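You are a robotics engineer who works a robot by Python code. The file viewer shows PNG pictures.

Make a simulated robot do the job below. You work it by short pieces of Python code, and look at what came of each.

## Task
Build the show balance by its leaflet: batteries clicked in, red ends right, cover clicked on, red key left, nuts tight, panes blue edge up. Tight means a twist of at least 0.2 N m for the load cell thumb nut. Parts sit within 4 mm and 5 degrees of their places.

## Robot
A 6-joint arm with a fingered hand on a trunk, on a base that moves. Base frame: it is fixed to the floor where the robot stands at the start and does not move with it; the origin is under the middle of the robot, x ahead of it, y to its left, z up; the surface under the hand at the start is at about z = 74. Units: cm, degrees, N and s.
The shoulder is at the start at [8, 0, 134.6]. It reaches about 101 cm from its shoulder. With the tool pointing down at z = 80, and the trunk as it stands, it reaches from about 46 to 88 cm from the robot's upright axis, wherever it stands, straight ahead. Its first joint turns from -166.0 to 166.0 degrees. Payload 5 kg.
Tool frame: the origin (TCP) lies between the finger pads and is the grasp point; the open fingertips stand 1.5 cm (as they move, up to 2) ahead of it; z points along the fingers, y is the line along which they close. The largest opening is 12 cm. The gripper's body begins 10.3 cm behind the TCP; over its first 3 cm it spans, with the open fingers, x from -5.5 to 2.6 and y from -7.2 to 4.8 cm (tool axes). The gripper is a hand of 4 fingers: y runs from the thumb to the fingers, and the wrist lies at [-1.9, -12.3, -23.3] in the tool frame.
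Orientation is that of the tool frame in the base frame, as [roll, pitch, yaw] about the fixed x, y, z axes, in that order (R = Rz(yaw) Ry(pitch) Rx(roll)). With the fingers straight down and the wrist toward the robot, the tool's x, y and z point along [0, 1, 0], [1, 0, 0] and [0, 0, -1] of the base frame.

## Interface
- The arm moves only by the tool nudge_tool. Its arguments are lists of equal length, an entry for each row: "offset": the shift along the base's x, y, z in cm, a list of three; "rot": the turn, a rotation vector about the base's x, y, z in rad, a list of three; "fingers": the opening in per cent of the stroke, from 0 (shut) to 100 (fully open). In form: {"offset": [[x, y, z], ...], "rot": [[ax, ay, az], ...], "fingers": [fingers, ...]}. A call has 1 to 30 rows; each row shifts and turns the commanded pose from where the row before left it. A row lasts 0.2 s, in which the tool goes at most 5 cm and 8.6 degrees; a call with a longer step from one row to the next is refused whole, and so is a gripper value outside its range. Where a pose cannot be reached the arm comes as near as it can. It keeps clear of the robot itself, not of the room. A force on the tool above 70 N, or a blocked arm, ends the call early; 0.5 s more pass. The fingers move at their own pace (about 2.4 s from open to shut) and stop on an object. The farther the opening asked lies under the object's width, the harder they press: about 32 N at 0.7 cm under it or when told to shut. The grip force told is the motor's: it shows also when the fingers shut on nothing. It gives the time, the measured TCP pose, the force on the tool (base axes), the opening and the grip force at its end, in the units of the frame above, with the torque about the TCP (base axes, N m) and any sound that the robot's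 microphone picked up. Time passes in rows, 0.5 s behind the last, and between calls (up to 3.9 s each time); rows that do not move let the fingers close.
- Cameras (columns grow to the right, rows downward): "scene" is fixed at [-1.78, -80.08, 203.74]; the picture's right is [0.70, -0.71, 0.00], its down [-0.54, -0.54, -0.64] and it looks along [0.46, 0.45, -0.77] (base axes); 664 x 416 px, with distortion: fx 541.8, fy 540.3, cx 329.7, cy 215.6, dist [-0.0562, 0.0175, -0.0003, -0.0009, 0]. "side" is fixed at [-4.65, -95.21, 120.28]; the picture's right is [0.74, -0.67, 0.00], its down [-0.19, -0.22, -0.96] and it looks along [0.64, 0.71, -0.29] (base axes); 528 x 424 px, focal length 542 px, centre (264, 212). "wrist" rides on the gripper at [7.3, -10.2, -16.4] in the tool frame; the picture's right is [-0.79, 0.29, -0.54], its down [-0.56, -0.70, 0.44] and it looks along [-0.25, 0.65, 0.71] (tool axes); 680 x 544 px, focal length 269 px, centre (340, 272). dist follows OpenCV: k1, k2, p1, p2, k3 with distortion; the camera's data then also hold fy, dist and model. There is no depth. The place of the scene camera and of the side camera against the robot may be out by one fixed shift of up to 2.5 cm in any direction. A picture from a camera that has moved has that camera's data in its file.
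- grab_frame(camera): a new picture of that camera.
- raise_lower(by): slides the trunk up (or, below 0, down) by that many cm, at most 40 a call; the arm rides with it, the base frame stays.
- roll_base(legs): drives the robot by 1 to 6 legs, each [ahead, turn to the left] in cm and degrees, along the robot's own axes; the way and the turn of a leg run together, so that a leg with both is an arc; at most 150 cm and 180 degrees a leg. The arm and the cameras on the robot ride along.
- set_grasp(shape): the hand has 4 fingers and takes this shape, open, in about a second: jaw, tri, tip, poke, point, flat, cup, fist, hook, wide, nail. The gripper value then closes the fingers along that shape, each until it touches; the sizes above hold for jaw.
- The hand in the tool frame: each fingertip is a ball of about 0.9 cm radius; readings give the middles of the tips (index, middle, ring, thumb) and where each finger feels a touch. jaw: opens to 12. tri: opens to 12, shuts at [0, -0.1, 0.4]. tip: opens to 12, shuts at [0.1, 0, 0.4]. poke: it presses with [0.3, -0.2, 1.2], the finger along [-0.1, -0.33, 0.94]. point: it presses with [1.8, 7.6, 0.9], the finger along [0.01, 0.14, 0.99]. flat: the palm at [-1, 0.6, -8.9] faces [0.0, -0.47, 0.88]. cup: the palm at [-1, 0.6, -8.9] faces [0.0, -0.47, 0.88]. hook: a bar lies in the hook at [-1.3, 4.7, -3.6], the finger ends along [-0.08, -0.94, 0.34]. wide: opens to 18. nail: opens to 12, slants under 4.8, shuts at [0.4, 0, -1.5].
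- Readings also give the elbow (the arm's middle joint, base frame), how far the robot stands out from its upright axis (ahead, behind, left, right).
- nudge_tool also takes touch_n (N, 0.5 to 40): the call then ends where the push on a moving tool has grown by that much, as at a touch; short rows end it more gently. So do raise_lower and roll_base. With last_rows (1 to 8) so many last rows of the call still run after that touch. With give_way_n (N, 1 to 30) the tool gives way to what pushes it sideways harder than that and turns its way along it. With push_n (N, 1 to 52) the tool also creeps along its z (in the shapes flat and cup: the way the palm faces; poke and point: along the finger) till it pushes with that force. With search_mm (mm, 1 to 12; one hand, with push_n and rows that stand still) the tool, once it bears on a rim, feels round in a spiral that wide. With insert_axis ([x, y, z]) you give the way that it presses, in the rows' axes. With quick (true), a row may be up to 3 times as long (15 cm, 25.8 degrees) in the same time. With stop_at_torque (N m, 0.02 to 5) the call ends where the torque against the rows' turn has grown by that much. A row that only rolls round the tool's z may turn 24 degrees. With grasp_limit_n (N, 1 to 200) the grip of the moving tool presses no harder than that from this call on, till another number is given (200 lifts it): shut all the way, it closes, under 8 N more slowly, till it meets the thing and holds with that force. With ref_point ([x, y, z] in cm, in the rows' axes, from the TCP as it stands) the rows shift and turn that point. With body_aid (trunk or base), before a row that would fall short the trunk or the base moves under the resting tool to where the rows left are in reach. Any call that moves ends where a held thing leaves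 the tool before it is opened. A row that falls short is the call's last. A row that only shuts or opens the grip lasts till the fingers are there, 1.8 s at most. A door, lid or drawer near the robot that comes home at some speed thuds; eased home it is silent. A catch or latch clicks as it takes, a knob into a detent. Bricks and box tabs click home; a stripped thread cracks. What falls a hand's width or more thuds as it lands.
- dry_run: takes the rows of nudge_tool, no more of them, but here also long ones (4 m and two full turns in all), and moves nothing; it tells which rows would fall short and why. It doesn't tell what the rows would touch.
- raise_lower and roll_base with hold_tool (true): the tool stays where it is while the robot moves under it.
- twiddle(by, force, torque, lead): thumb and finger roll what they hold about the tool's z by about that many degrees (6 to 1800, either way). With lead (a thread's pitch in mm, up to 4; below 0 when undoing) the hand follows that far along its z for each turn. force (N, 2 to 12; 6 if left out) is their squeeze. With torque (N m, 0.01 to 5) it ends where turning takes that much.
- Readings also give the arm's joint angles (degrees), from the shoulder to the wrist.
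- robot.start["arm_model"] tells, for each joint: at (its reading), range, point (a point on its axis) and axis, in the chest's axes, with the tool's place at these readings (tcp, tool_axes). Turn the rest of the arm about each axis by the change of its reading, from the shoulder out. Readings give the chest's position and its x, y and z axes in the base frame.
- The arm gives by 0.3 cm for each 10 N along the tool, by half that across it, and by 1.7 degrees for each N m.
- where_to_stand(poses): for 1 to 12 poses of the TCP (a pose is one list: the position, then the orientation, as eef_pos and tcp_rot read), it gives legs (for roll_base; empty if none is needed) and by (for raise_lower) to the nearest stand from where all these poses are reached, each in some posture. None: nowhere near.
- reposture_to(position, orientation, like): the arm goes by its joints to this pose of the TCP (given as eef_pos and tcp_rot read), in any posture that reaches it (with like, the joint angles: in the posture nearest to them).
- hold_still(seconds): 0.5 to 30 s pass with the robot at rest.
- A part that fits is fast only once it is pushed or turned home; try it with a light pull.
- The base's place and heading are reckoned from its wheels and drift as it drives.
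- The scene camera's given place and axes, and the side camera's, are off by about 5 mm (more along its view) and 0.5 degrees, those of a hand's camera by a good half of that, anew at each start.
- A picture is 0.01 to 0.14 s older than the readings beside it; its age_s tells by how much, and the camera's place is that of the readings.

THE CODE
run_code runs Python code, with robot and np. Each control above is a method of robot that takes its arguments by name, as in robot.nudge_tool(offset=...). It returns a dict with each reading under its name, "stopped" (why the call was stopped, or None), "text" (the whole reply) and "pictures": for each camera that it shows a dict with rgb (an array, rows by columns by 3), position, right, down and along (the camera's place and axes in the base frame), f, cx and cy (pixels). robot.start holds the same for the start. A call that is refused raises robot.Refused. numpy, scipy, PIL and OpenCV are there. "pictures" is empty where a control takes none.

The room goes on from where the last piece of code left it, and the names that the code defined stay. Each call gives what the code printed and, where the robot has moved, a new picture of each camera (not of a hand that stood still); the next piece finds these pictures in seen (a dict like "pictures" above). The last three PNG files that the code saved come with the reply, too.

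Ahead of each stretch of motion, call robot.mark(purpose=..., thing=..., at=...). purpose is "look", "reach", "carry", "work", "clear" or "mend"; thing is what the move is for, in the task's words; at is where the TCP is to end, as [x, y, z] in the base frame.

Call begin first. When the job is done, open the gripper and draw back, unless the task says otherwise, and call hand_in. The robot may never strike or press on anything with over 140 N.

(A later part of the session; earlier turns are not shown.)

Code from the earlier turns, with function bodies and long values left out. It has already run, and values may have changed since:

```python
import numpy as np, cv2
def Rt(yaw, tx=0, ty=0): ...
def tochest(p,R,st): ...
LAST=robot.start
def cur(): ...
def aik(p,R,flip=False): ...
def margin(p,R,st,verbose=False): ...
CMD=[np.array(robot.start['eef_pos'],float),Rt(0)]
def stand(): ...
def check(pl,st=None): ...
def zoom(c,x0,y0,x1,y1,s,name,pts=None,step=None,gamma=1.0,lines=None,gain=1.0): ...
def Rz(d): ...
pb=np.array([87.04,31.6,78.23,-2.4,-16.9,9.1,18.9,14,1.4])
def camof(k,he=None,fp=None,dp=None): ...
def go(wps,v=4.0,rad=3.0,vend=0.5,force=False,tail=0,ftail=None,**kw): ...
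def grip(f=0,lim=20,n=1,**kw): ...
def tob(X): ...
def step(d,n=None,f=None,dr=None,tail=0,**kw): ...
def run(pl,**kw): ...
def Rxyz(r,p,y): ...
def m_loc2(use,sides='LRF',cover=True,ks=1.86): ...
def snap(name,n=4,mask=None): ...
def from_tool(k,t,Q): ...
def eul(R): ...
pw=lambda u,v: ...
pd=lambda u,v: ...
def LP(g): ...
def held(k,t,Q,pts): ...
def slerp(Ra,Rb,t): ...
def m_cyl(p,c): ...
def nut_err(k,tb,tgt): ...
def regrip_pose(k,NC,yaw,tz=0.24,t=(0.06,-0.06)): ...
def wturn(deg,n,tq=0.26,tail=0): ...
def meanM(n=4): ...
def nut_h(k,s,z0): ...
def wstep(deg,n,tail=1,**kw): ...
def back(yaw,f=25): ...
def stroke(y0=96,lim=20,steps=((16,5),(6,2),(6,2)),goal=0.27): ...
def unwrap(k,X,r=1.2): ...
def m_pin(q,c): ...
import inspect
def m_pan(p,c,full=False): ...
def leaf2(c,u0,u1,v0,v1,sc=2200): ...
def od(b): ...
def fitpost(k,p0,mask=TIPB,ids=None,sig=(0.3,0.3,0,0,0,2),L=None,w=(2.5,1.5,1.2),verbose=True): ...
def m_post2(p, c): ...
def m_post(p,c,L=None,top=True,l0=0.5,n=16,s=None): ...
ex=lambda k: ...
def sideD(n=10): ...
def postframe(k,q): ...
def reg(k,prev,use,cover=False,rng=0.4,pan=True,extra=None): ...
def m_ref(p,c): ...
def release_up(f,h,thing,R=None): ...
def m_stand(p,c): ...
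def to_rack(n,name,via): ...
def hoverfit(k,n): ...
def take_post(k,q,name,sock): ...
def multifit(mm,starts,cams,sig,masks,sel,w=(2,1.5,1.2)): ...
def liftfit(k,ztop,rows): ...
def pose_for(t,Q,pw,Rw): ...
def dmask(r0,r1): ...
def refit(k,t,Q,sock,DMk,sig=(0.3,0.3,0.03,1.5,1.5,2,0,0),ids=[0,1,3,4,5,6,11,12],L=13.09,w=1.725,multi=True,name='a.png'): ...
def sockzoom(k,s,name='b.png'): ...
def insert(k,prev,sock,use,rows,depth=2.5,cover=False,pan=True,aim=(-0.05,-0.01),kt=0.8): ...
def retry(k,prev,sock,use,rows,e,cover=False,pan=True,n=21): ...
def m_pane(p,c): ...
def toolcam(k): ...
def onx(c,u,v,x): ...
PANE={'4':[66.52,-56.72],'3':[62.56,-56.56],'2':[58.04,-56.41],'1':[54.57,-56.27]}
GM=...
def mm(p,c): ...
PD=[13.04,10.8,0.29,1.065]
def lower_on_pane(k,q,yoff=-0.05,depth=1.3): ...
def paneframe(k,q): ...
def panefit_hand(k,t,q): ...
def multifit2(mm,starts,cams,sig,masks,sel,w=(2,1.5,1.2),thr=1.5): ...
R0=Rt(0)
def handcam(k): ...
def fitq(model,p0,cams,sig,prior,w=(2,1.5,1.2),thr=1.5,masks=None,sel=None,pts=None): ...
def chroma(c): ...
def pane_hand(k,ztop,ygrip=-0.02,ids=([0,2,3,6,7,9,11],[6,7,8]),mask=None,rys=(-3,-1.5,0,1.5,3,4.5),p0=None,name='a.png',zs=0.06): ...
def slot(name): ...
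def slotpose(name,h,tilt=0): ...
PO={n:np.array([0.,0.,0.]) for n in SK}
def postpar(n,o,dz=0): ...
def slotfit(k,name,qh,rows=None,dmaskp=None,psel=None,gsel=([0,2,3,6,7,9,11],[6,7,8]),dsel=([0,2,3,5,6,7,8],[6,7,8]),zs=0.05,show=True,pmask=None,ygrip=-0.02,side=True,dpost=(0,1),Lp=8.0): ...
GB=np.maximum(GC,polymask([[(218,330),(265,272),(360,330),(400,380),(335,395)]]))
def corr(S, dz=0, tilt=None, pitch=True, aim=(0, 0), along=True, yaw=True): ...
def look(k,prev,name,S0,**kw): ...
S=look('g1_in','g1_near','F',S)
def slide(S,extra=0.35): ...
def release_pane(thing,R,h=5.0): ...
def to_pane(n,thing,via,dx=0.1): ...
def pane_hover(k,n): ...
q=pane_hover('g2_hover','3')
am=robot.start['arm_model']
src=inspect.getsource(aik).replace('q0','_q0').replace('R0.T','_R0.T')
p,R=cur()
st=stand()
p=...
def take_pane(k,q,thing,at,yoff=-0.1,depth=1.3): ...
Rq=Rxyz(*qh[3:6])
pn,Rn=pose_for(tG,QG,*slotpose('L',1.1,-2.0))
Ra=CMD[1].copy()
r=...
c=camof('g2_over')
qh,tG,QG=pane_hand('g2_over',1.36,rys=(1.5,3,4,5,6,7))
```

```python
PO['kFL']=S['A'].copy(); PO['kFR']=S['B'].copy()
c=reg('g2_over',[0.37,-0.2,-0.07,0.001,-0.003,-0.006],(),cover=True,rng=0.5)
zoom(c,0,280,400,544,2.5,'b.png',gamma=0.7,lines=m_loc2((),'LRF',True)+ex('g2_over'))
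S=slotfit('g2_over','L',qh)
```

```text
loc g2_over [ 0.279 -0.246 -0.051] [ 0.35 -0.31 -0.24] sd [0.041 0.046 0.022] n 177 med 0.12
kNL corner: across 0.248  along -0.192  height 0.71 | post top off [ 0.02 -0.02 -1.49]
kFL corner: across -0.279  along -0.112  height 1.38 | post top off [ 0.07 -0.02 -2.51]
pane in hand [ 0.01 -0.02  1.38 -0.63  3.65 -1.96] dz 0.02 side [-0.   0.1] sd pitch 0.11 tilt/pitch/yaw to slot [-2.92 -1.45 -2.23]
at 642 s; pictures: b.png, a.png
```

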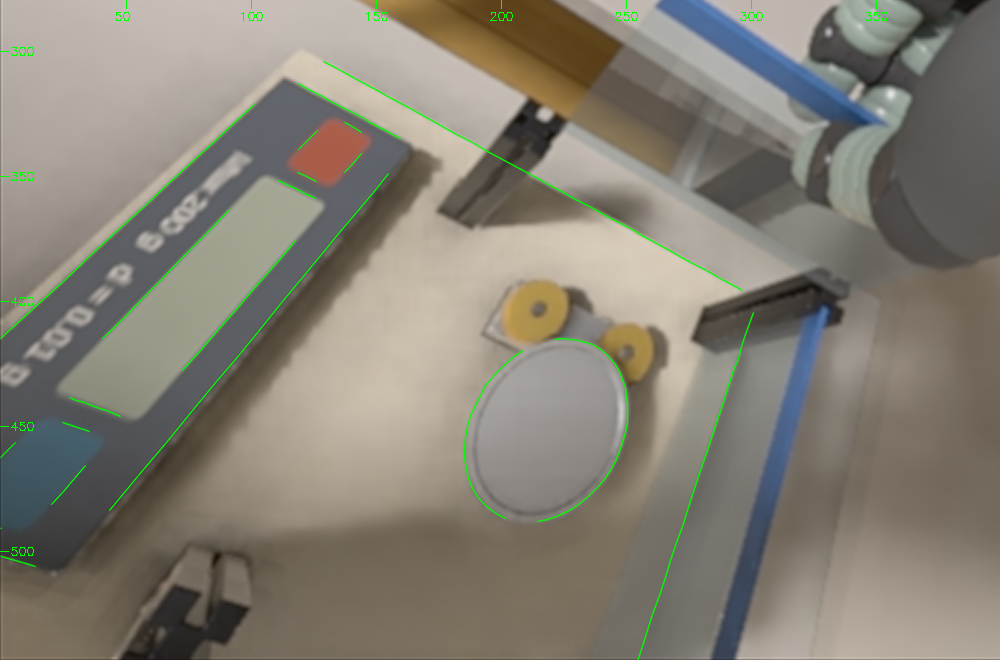

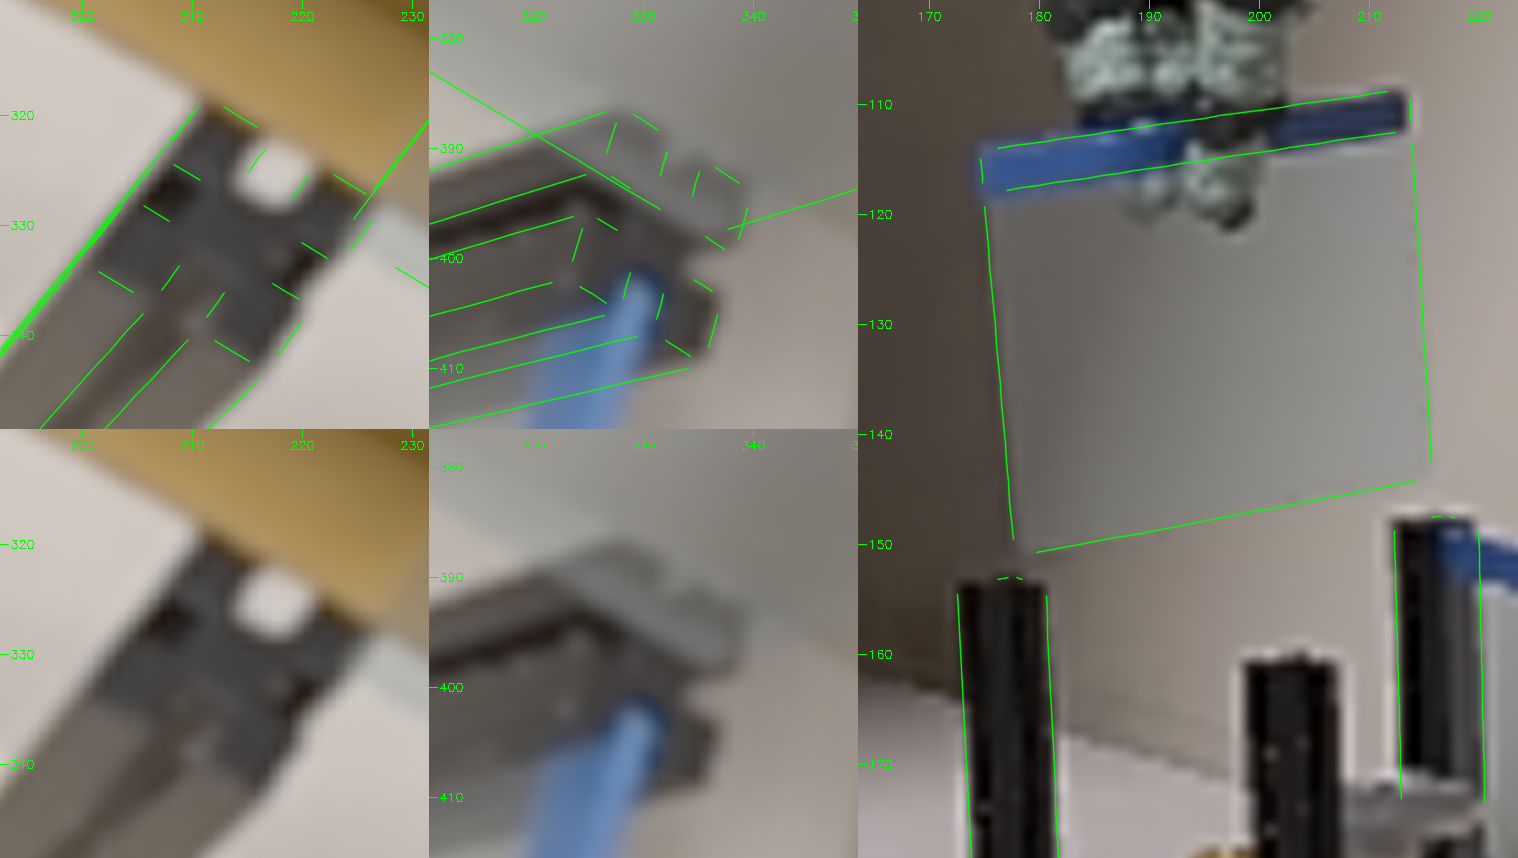

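```python
dp,w=corr(S,dz=0.45-S['d'][:,2].mean(),tilt=-2.2)
r=run(step(dp,n=4,dr=w,tail=1))
S=look('g2_near','g2_over','L',S,cover=True)
```

```text
shift [-0.02   0.237 -0.586] turn [-1.41  0.8   2.31]
t 643.1 pos [87.21, 38.81, 98.69] yaw 89.6 z [ 0.027  0.056 -0.998] F [0.0, 0.1, -0.9] M [0.02, -0.03, 0.01] w 0.12 g 11.6 stop None
   >> touch: [[1.11, 0.06, 0.39], [-1.08, -0.01, 0.37], -, [-0.12, -0.23, 0.24]]
   >> joints allow a turn about the tool's z of: [160.0, -20.0]
   cmd [87.13 38.85 98.89] err [ 0.08 -0.04 -0.2 ]
loc g2_near [ 0.161 -0.431  0.021] [ 0.37 -0.33 -0.32] sd [0.031 0.033 0.021] n 184 med 0.11
pane in hand [-0.01 -0.02  1.4  -0.66  3.46 -2.05] sd [0.03 0.01 0.05 0.13 0.12 0.16] score 68 bottom in tool [-0.12 -0.66  9.38]
kNL corner: across 0.099  along -0.161  height 0.09 | post top off [ 0.    0.   -0.07]
kFL corner: across 0.148  along -0.115  height 0.62 | post top off [ 0.04 -0.03 -1.92]
pane in hand [-0.   -0.02  1.4  -0.67  3.48 -1.96] dz 0.02 side [0.01 0.08] sd pitch 0.11 tilt/pitch/yaw to slot [-2.33 -0.16  0.1 ]
at 643 s; pictures: scene, wrist, side, a.png
```

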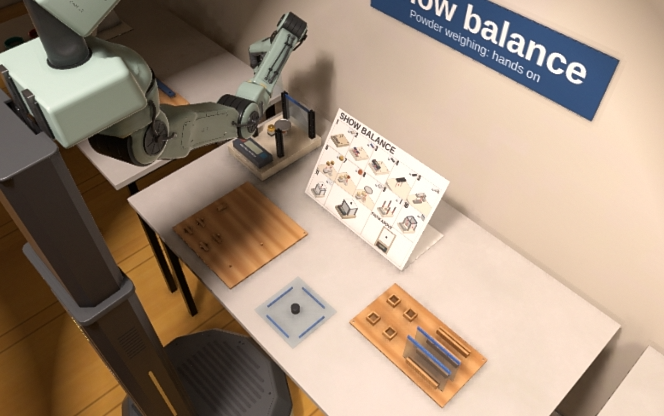

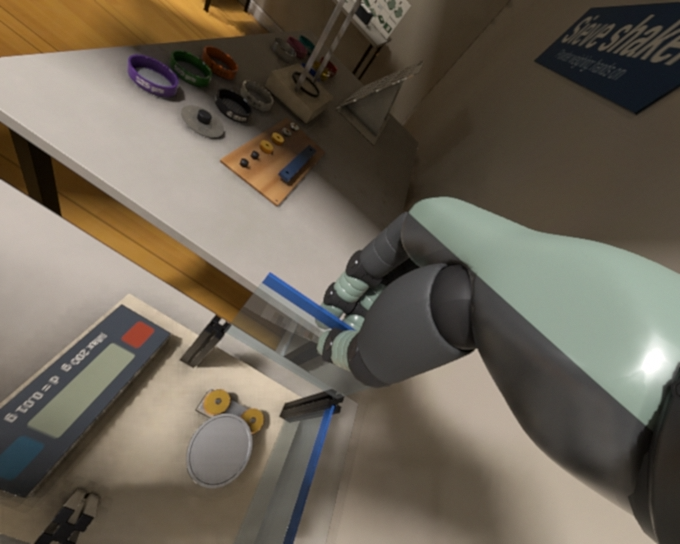

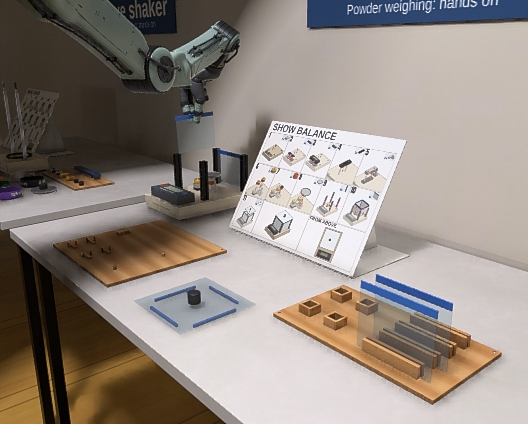

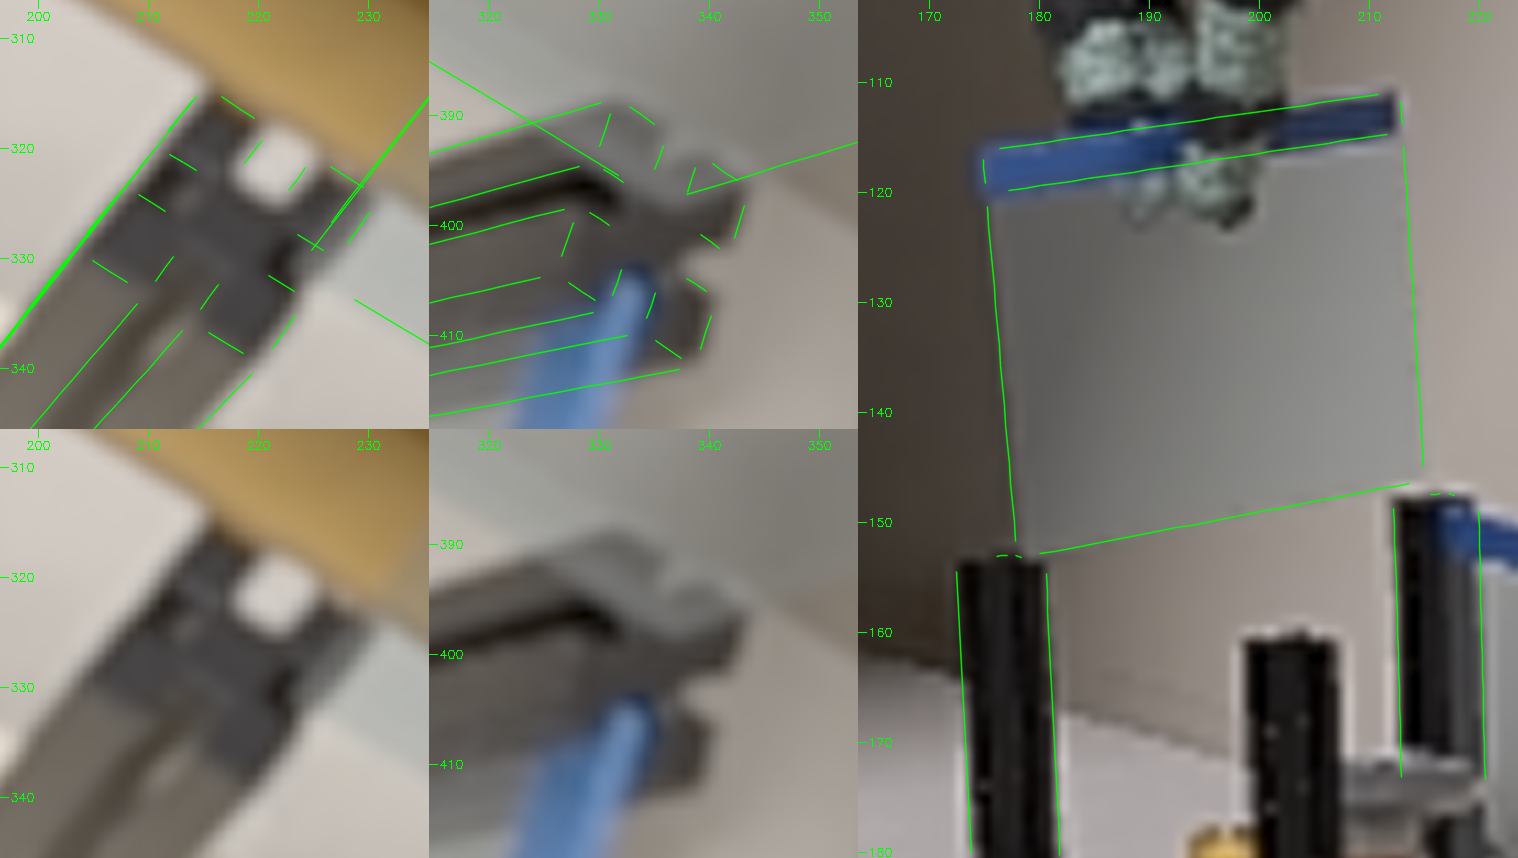

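```python
dp,w=corr(S,dz=0.06,pitch=False,yaw=False)
r=run(step(dp,n=2,tail=1))
S=look('g2_near2','g2_near','L',S,cover=True)
```

```text
shift [-0.144 -0.117  0.06 ] turn [0. 0. 0.]
t 643.9 pos [87.05, 38.78, 98.99] yaw 89.6 z [ 0.027  0.056 -0.998] F [0.1, -0.2, -1.3] M [0.03, 0.01, -0.02] w 0.12 g 11.9 stop None
   >> touch: [[1.09, 0.14, 0.45], [-1.15, -0.01, 0.41], -, [-0.07, -0.2, 0.35]]
   >> joints allow a turn about the tool's z of: [160.0, -20.0]
   cmd [86.99 38.73 98.95] err [0.06 0.05 0.04]
loc g2_near2 [ 0.464 -0.269 -0.014] [ 0.37 -0.28 -0.39] sd [0.029 0.031 0.021] n 184 med 0.12
pane in hand [-0.02 -0.02  1.43 -0.62  3.49 -2.02] sd [0.03 0.01 0.05 0.11 0.12 0.16] score 70 bottom in tool [-0.11 -0.68  9.35]
kNL corner: across -0.013  along -0.038  height 0.24 | post top off [ 0.01 -0.02 -0.79]
kFL corner: across 0.062  along -0.016  height 0.79 | post top off [ 0.02 -0.06 -1.95]
pane in hand [ 0.01 -0.02  1.4  -0.65  3.56 -1.89] dz 0.06 side [0.   0.13] sd pitch 0.11 tilt/pitch/yaw to slot [-2.42 -0.12  0.16]
at 644 s; pictures: scene, wrist, side, a.png
```

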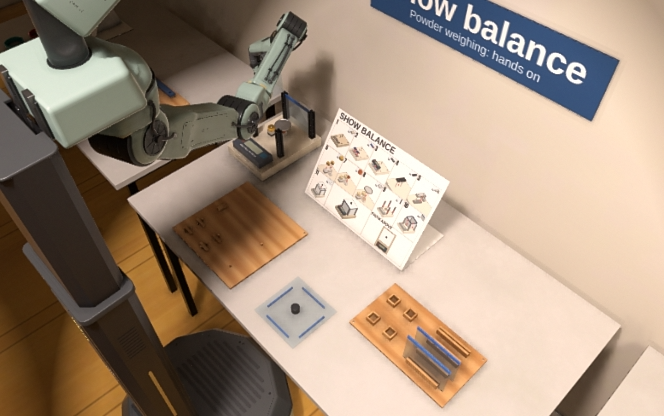

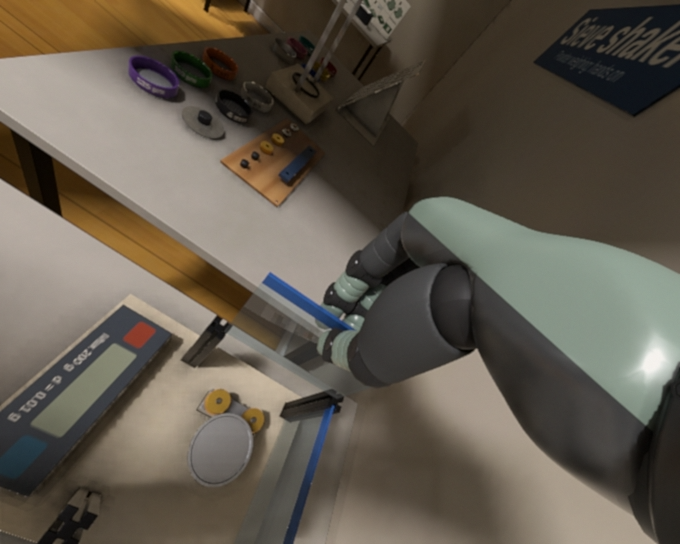

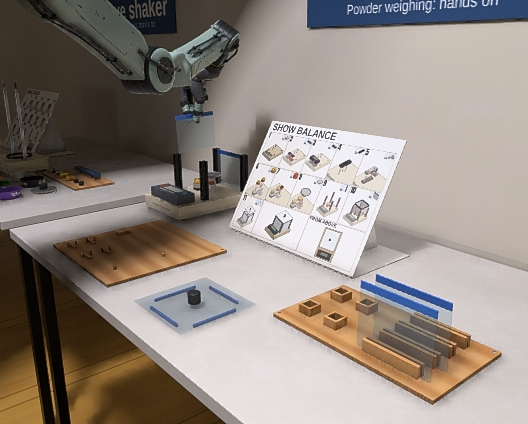

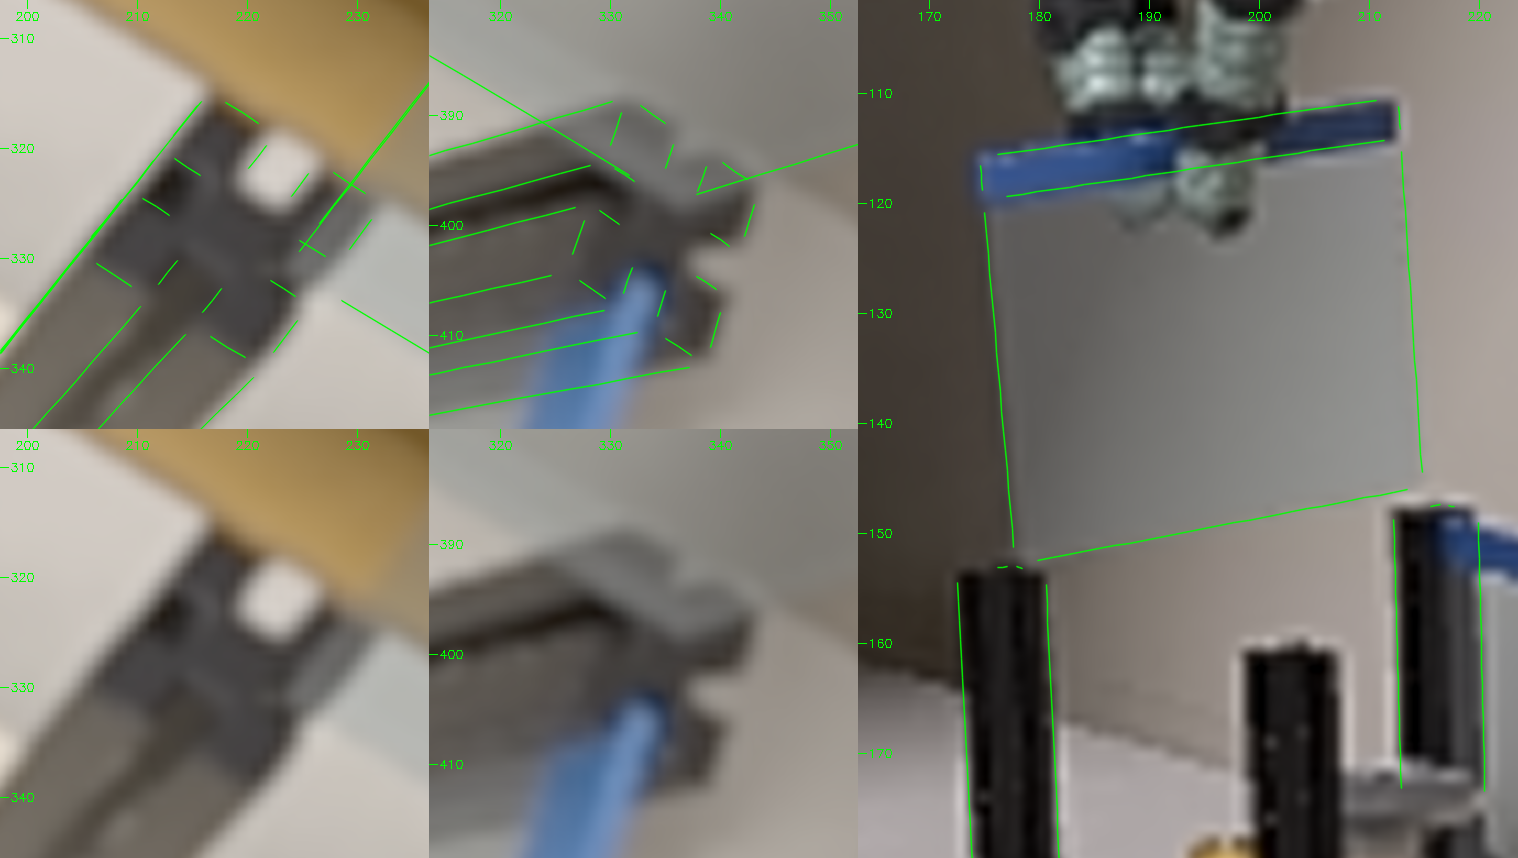

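```python
def enter(S,depth=0.55,touch=2.0):
    dp,w=corr(S,dz=-0.05,pitch=False)
    pl=step(dp,n=1,dr=w); p1,R1,_=pl[-1]; n=int(round((S['d'][:,2].max()+depth-0.05)/0.1))
    return run(pl+[(p1-[0,0,0.1*(i+1)],R1,0) for i in range(n)],touch_n=touch)
r=enter(S)
S=look('g2_in','g2_near2','L',S,cover=True)
```

```text
shift [-0.028 -0.021 -0.05 ] turn [ 0.    0.   -0.33]
t 647.0 pos [87.03, 38.81, 97.54] yaw 89.6 z [ 0.027  0.056 -0.998] F [0.8, -0.2, -1.1] M [0.02, -0.02, 0.0] w 0.13 g 11.6 stop None
   >> touch: [[1.09, 0.06, 0.42], [-1.09, 0.2, 0.43], -, [0.03, -0.25, 0.31]]
   >> joints allow a turn about the tool's z of: [160.0, -20.0]
   cmd [86.96 38.71 97.6 ] err [ 0.07  0.1  -0.06]
loc g2_in [ 0.166 -0.367 -0.019] [ 0.37 -0.26 -0.36] sd [0.028 0.028 0.02 ] n 186 med 0.13
pane in hand [-0.   -0.01  1.39 -0.33  3.74 -1.94] sd [0.03 0.01 0.05 0.11 0.13 0.17] score 65 bottom in tool [-0.05 -0.71  9.39]
kNL corner: across -0.060  along 0.053  height -1.09 | post top off [ 0.01 -0.   -0.48]
kFL corner: across 0.027  along 0.104  height -0.60 | post top off [ 0.05 -0.02 -1.94]
pane in hand [ 0.01 -0.01  1.4  -0.39  3.74 -1.74] dz 0.01 side [-0.01  0.1 ] sd pitch 0.12 tilt/pitch/yaw to slot [-2.14  0.07  0.31]
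at 647 s; pictures: scene, wrist, side, a.png
```

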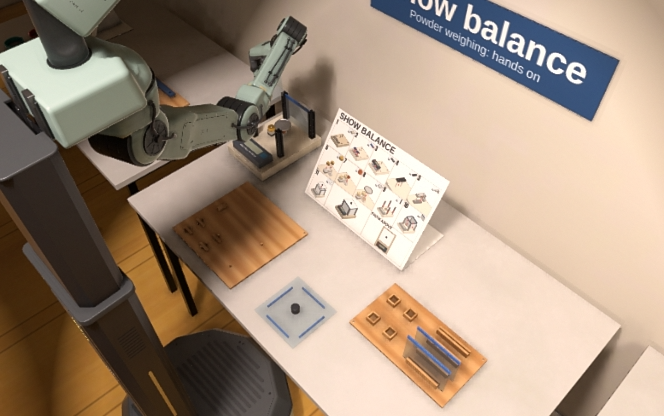

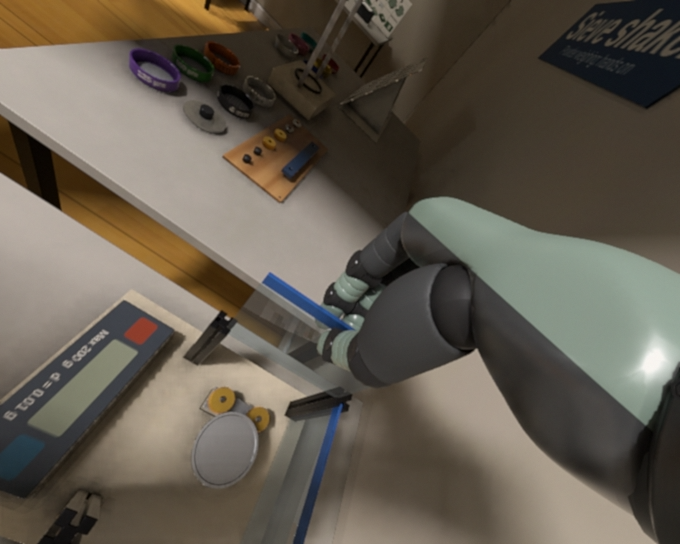

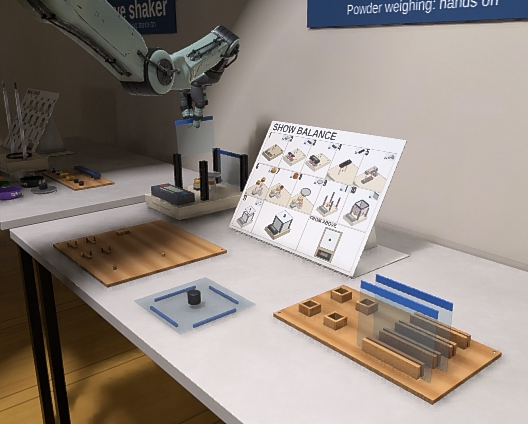

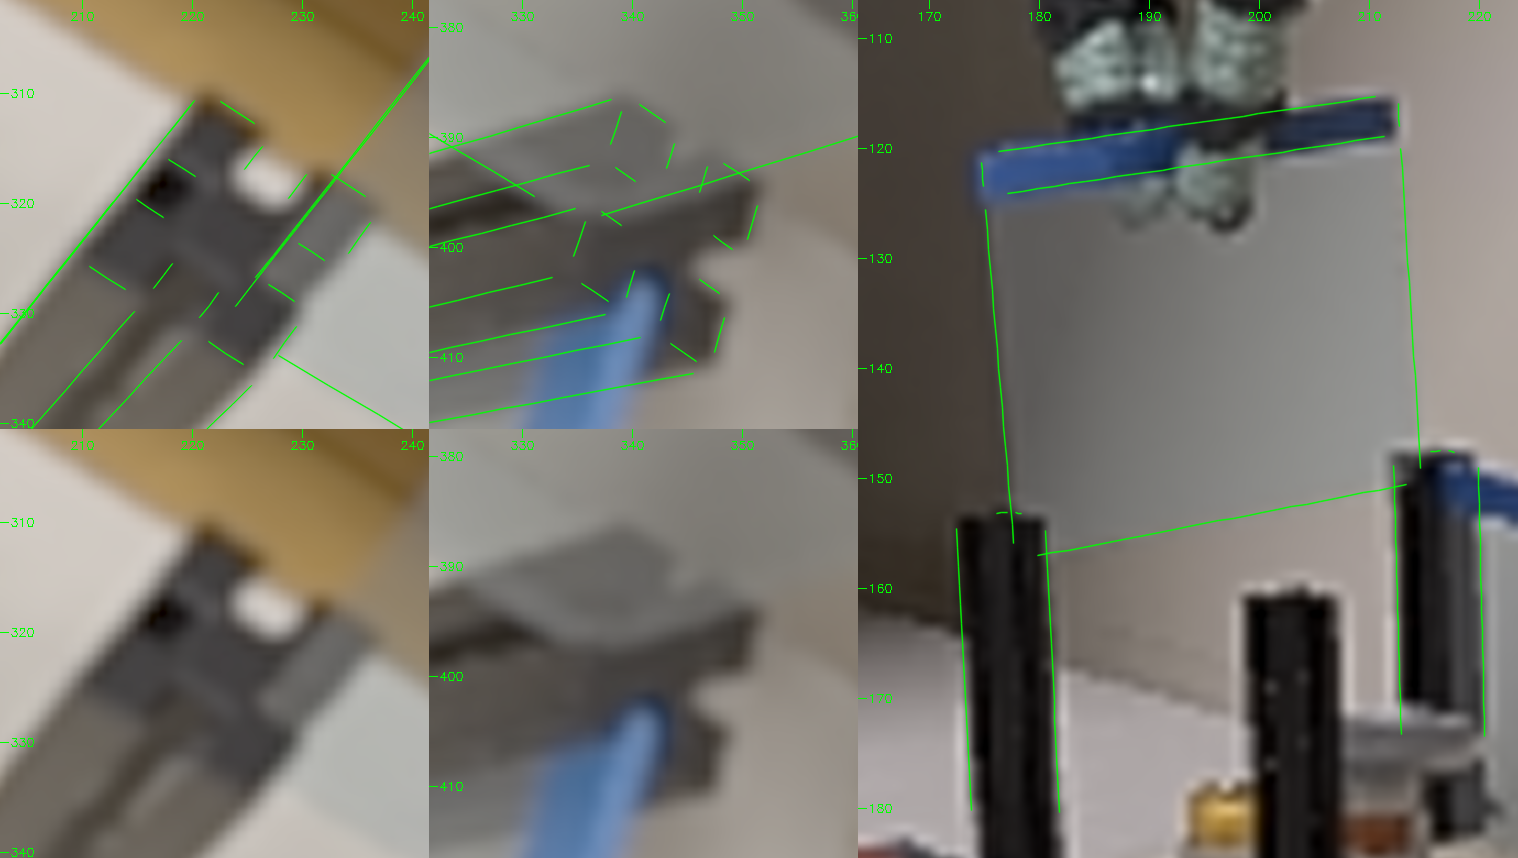

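```python
dp,w=corr(S,dz=-10.4,tilt=0); assert check(step(dp,n=10,dr=w))
r=slide(S); print(r['fingertips'])
snap('g2_down',n=6,mask=GB); reg('g2_down','g2_in',(),cover=True,rng=0.4)
qh,t_,Q_=pane_hand('g2_down',S['qh'][2],p0=S['qh'],rys=(-1,0,1),ids=([0,2,3,9,11],[8]))
pB,RB=from_tool('g2_down',t_,Q_); print('bottom',tob(pB).round(2),eul(Rz(pb[3]).T@RB).round(2))
```

```text
shift [  0.43   -0.015 -10.393] turn [ 0.18  2.14 -0.38]
rows 10 min margin 2.0 at 9; every row is in reach
shift [ 0.43  -0.015 -1.193] turn [ 0.18  2.14 -0.38]
rows 29 to go 8.87
t 653.3 pos [87.36, 38.68, 87.59] yaw 89.0 z [-0.011  0.058 -0.998] F [-0.3, 0.7, 1.2] M [-0.01, 0.03, 0.03] w 0.08 g 11.8 stop stopped in row 29: the force on the tool changed by as much as was asked; the commanded pose now lies on the row's line, as far along as the tool got
   >> touch: [[1.08, 0.16, 0.48], [-1.15, 0.1, 0.47], -, [-0.05, -0.21, 0.36]]
   >> joints allow a turn about the tool's z of: [140.0, 0.0]
   >> stopped in row 29: the force on the tool changed by as much as was asked; the commanded pose now lies on the row's line, as far along as the tool got
[[1.1, 0.81, 0.42], [-1.13, 0.72, 0.41], [-3.3, -0.52, -7.86], [-0.01, -0.92, 0.28]]
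loc g2_down [ 0.322 -0.255 -0.011] [ 0.28 -0.35 -0.42] sd [0.013 0.014 0.016] n 144 med 0.14
pane in hand [ 0.06  0.05  1.4   2.07  2.93 -0.67] sd [0.05 0.02 0.05 1.42 0.25 0.63] score 33 bottom in tool [ 0.45 -0.49  9.38]
bottom [-0.55  7.16  0.05] [ 2.41 -0.68 90.86]
at 653 s; pictures: scene, wrist, side, a.png
```

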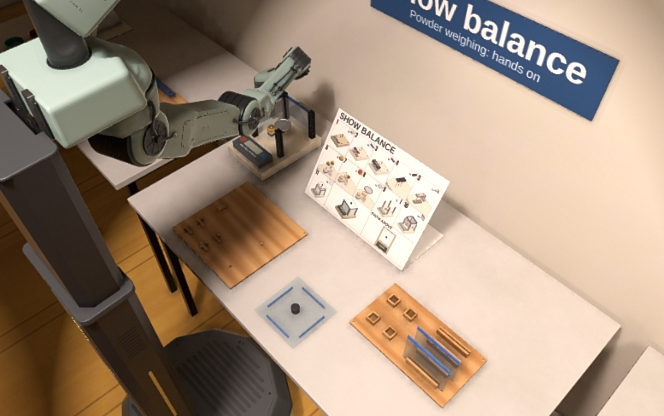

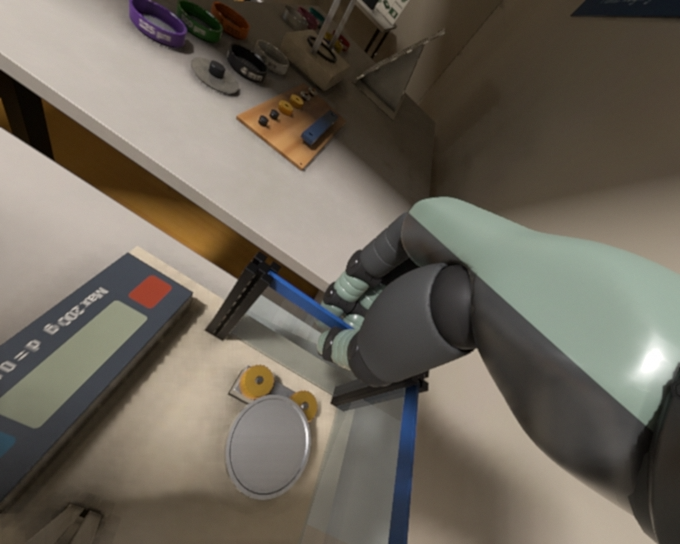

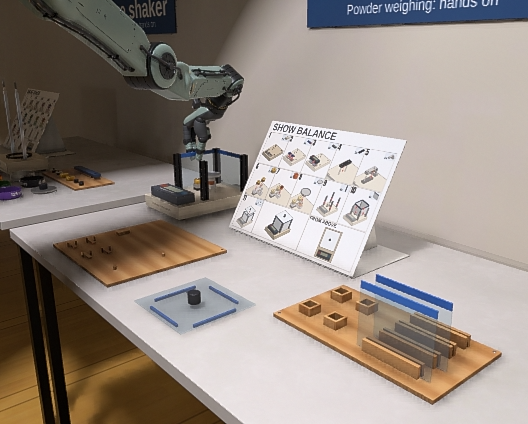

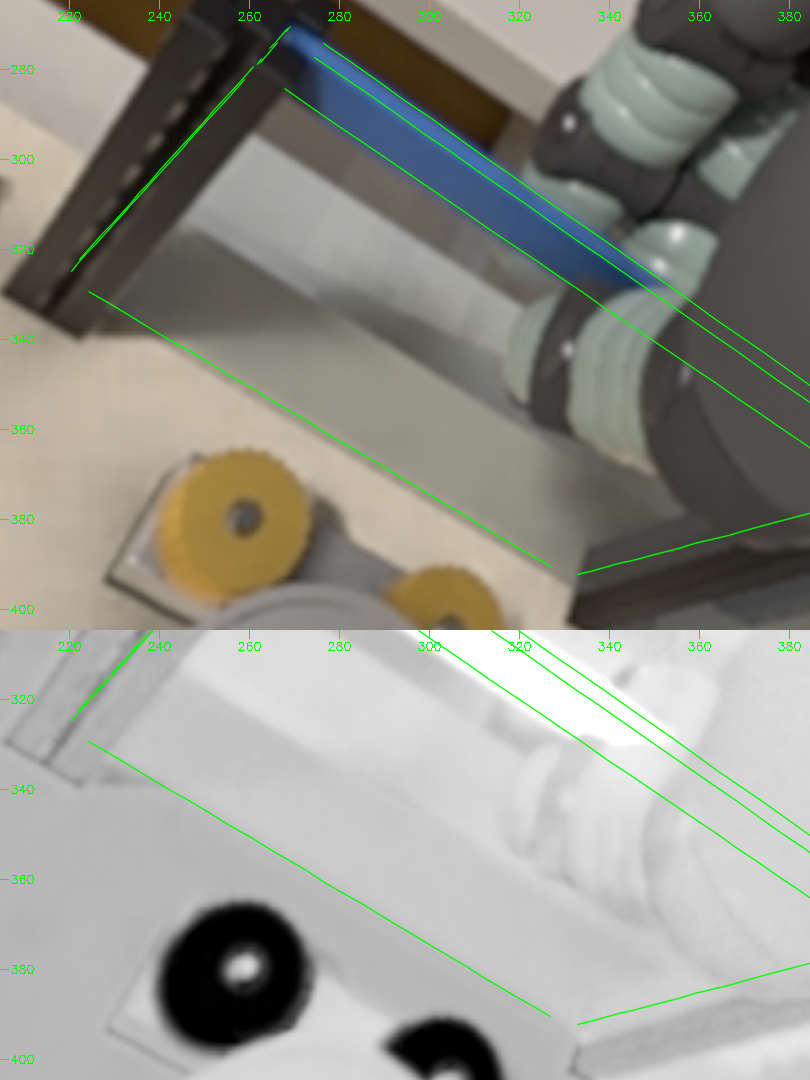

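```python
PO['kNL']=S['A'].copy(); PO['kFL']=S['B'].copy()
r=release_pane('second pane',Rt(87,2,0),h=5.2)
snap('g2_done',mask=GM)
to_pane('2','third pane',[(np.array([82.5,29,94.5]),Rt(66),14),(np.array([72,10,95.0]),Rt(20),12)],dx=0.45)
q=pane_hover('g3_hover','2')
c=camof('g3_hover'); q1=multifit2(m_pane,[np.r_[*PANE['1'],85.64,0,1.5,-2.2,PD]],[c],[0.3,0.3,0,0,1,0.5,0,0,0,0],[GM],[[0,2,3,5,6,7,9,11]],thr=2.5)
zoom(camof('g2_done'),0,220,480,544,2.2,'b.png',gamma=0.7)
```

```text
t 656.1 pos [87.32, 38.56, 92.75] yaw 87.2 z [-0.002  0.035 -0.999] F [-0.3, -0.4, 0.2] M [-0.02, 0.01, 0.0] w 2.04 g 0.0 stop None
   >> joints allow a turn about the tool's z of: [140.0, -10.0]
   cmd [87.38 38.7  92.84] err [-0.06 -0.14 -0.09]
rows 29 min margin 9.6 at 17; every row is in reach
t 661.9 pos [58.48, -56.49, 88.05] yaw -2.1 z [ 0.002  0.003 -1.   ] F [-0.7, 0.4, -0.4] M [0.01, -0.02, 0.0] w 1.19 g 0.0 stop None
   >> mean force: [-0.51, -0.42, -0.46]
   >> joints allow a turn about the tool's z of: [170.0, -40.0]
   cmd [ 58.49 -56.41  88.2 ] err [-0.01 -0.08 -0.15]
[[1.09, 1.53, 0.46], [-1.1, 1.35, 0.44], [-3.33, -0.8, -6.48], [0.04, -1.6, 0.34]]
best score 50.5
fit [ 57.938 -56.429  85.64    0.     -1.778  -2.466  13.04   10.8     0.29
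   1.065] sd [0.014 0.007 0.    0.    0.281 0.17  0.    0.    0.    0.   ] n [65] med [0.2]
in tool [ 0.05 -0.51  2.45]
best score 82.5
fit [ 54.49  -56.286  85.64    0.      1.67   -2.025  13.04   10.8     0.29
   1.065] sd [0.005 0.006 0.    0.    0.106 0.062 0.    0.    0.    0.   ] n [101] med [0.16]
at 662 s; pictures: scene, wrist, side, a.png, b.png
```

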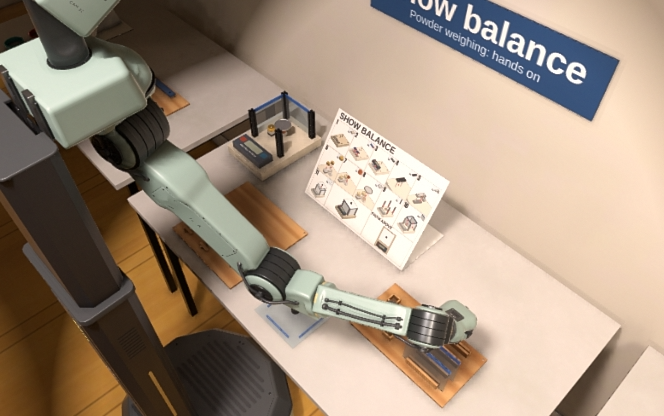

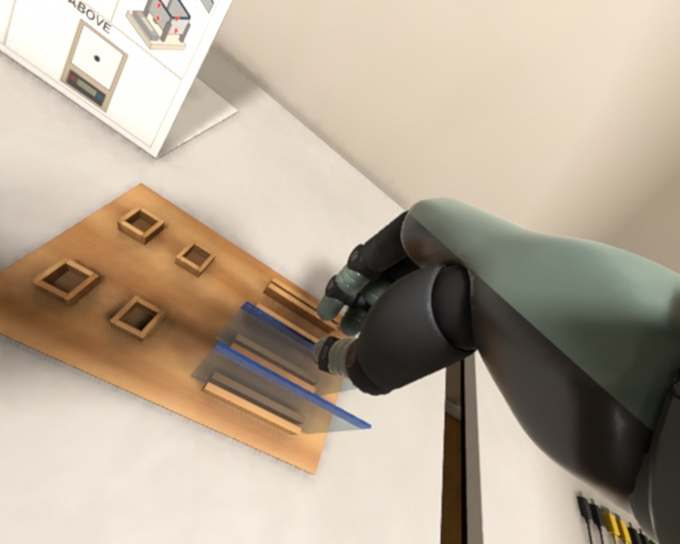

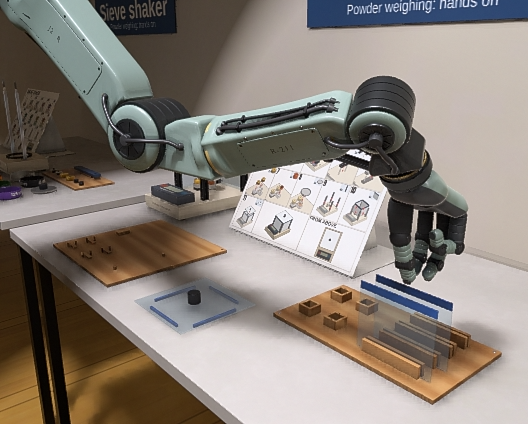

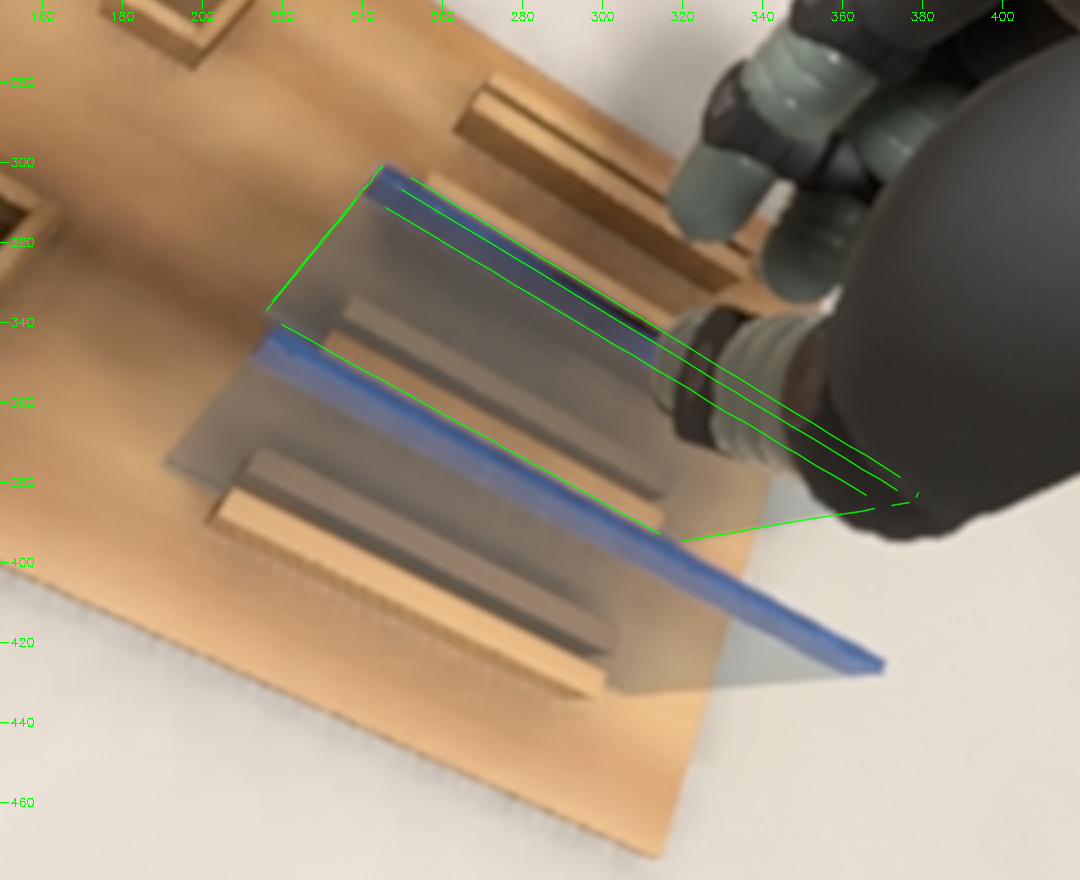

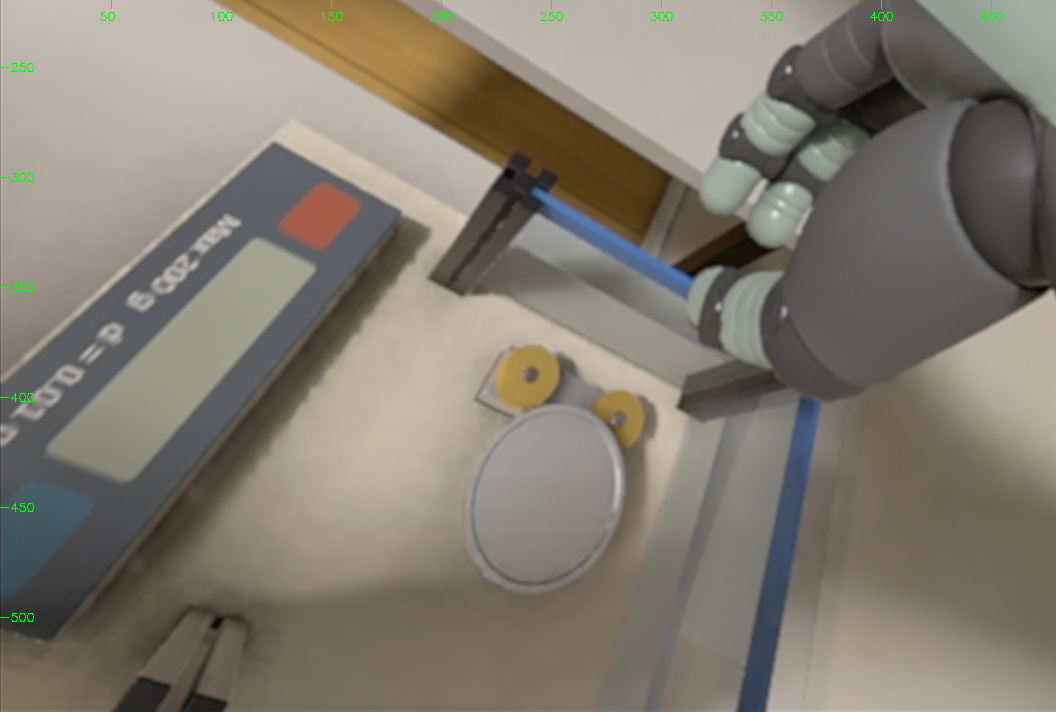

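```python
qh,tG,QG=take_pane('g3',q,'third pane into the right posts',[86.8,24.6,87.5],yoff=-0.47,depth=1.2)
```

```text
[-0.04  0.06 -3.65]
t 663.9 pos [58.55, -56.28, 84.46] yaw -2.3 z [ 0.002  0.002 -1.   ] F [0.3, 0.0, 0.1] M [-0.01, -0.01, -0.03] w 1.19 g 0.1 stop None
   >> joints allow a turn about the tool's z of: [170.0, -30.0]
   cmd [ 58.45 -56.35  84.55] err [ 0.1   0.07 -0.09]
[[1.09, 1.53, 0.46], [-1.1, 1.35, 0.44], [-3.33, -0.8, -6.48], [0.04, -1.6, 0.34]]
fit [ 57.931 -56.397  85.64    0.     -2.636  -3.233  13.04   10.8     0.29
   1.065] sd [0.042 0.007 0.    0.    0.614 0.399 0.    0.    0.    0.   ] n [44] med [0.36]
pane top in tool [-0.15 -0.6  -1.29]
t 665.6 pos [58.56, -56.28, 84.45] yaw -2.1 z [ 0.002  0.002 -1.   ] F [-0.3, 0.2, 0.0] M [-0.03, -0.02, 0.01] w 0.1 g 12.1 stop None
   >> mean force: [0.02, -0.1, 0.17]
   >> touch: [[1.18, 0.03, 0.43], [-1.23, 0.05, 0.41], -, [0.05, -0.32, 0.36]]
   >> joints allow a turn about the tool's z of: [170.0, -30.0]
[[1.12, 0.69, 0.46], [-1.16, 0.66, 0.35], [-3.31, -0.73, -7.54], [-0.04, -0.98, 0.27]]
t 667.8 pos [58.42, -56.47, 88.69] yaw -2.1 z [ 0.002 -0.    -1.   ] F [-0.1, 0.0, -1.0] M [-0.01, 0.01, 0.01] w 0.01 g 11.9 stop None
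   >> touch: [[1.11, 0.01, 0.5], [-1.18, 0.03, 0.44], -, [0.03, -0.29, 0.24]]
   >> joints allow a turn about the tool's z of: [170.0, -40.0]
   cmd [ 58.45 -56.35  88.75] err [-0.03 -0.12 -0.06]
[[1.12, 0.69, 0.46], [-1.16, 0.66, 0.35], [-3.32, -0.53, -7.81], [-0.04, -0.98, 0.27]]
pane in hand [-0.02 -0.14  1.22 -0.63  3.39  0.24] sd [0.03 0.08 0.05 0.49 0.15 0.22] score 66 bottom in tool [-0.26 -0.66  9.56]
at 668 s; pictures: scene, wrist, side, a.png, b.png
```

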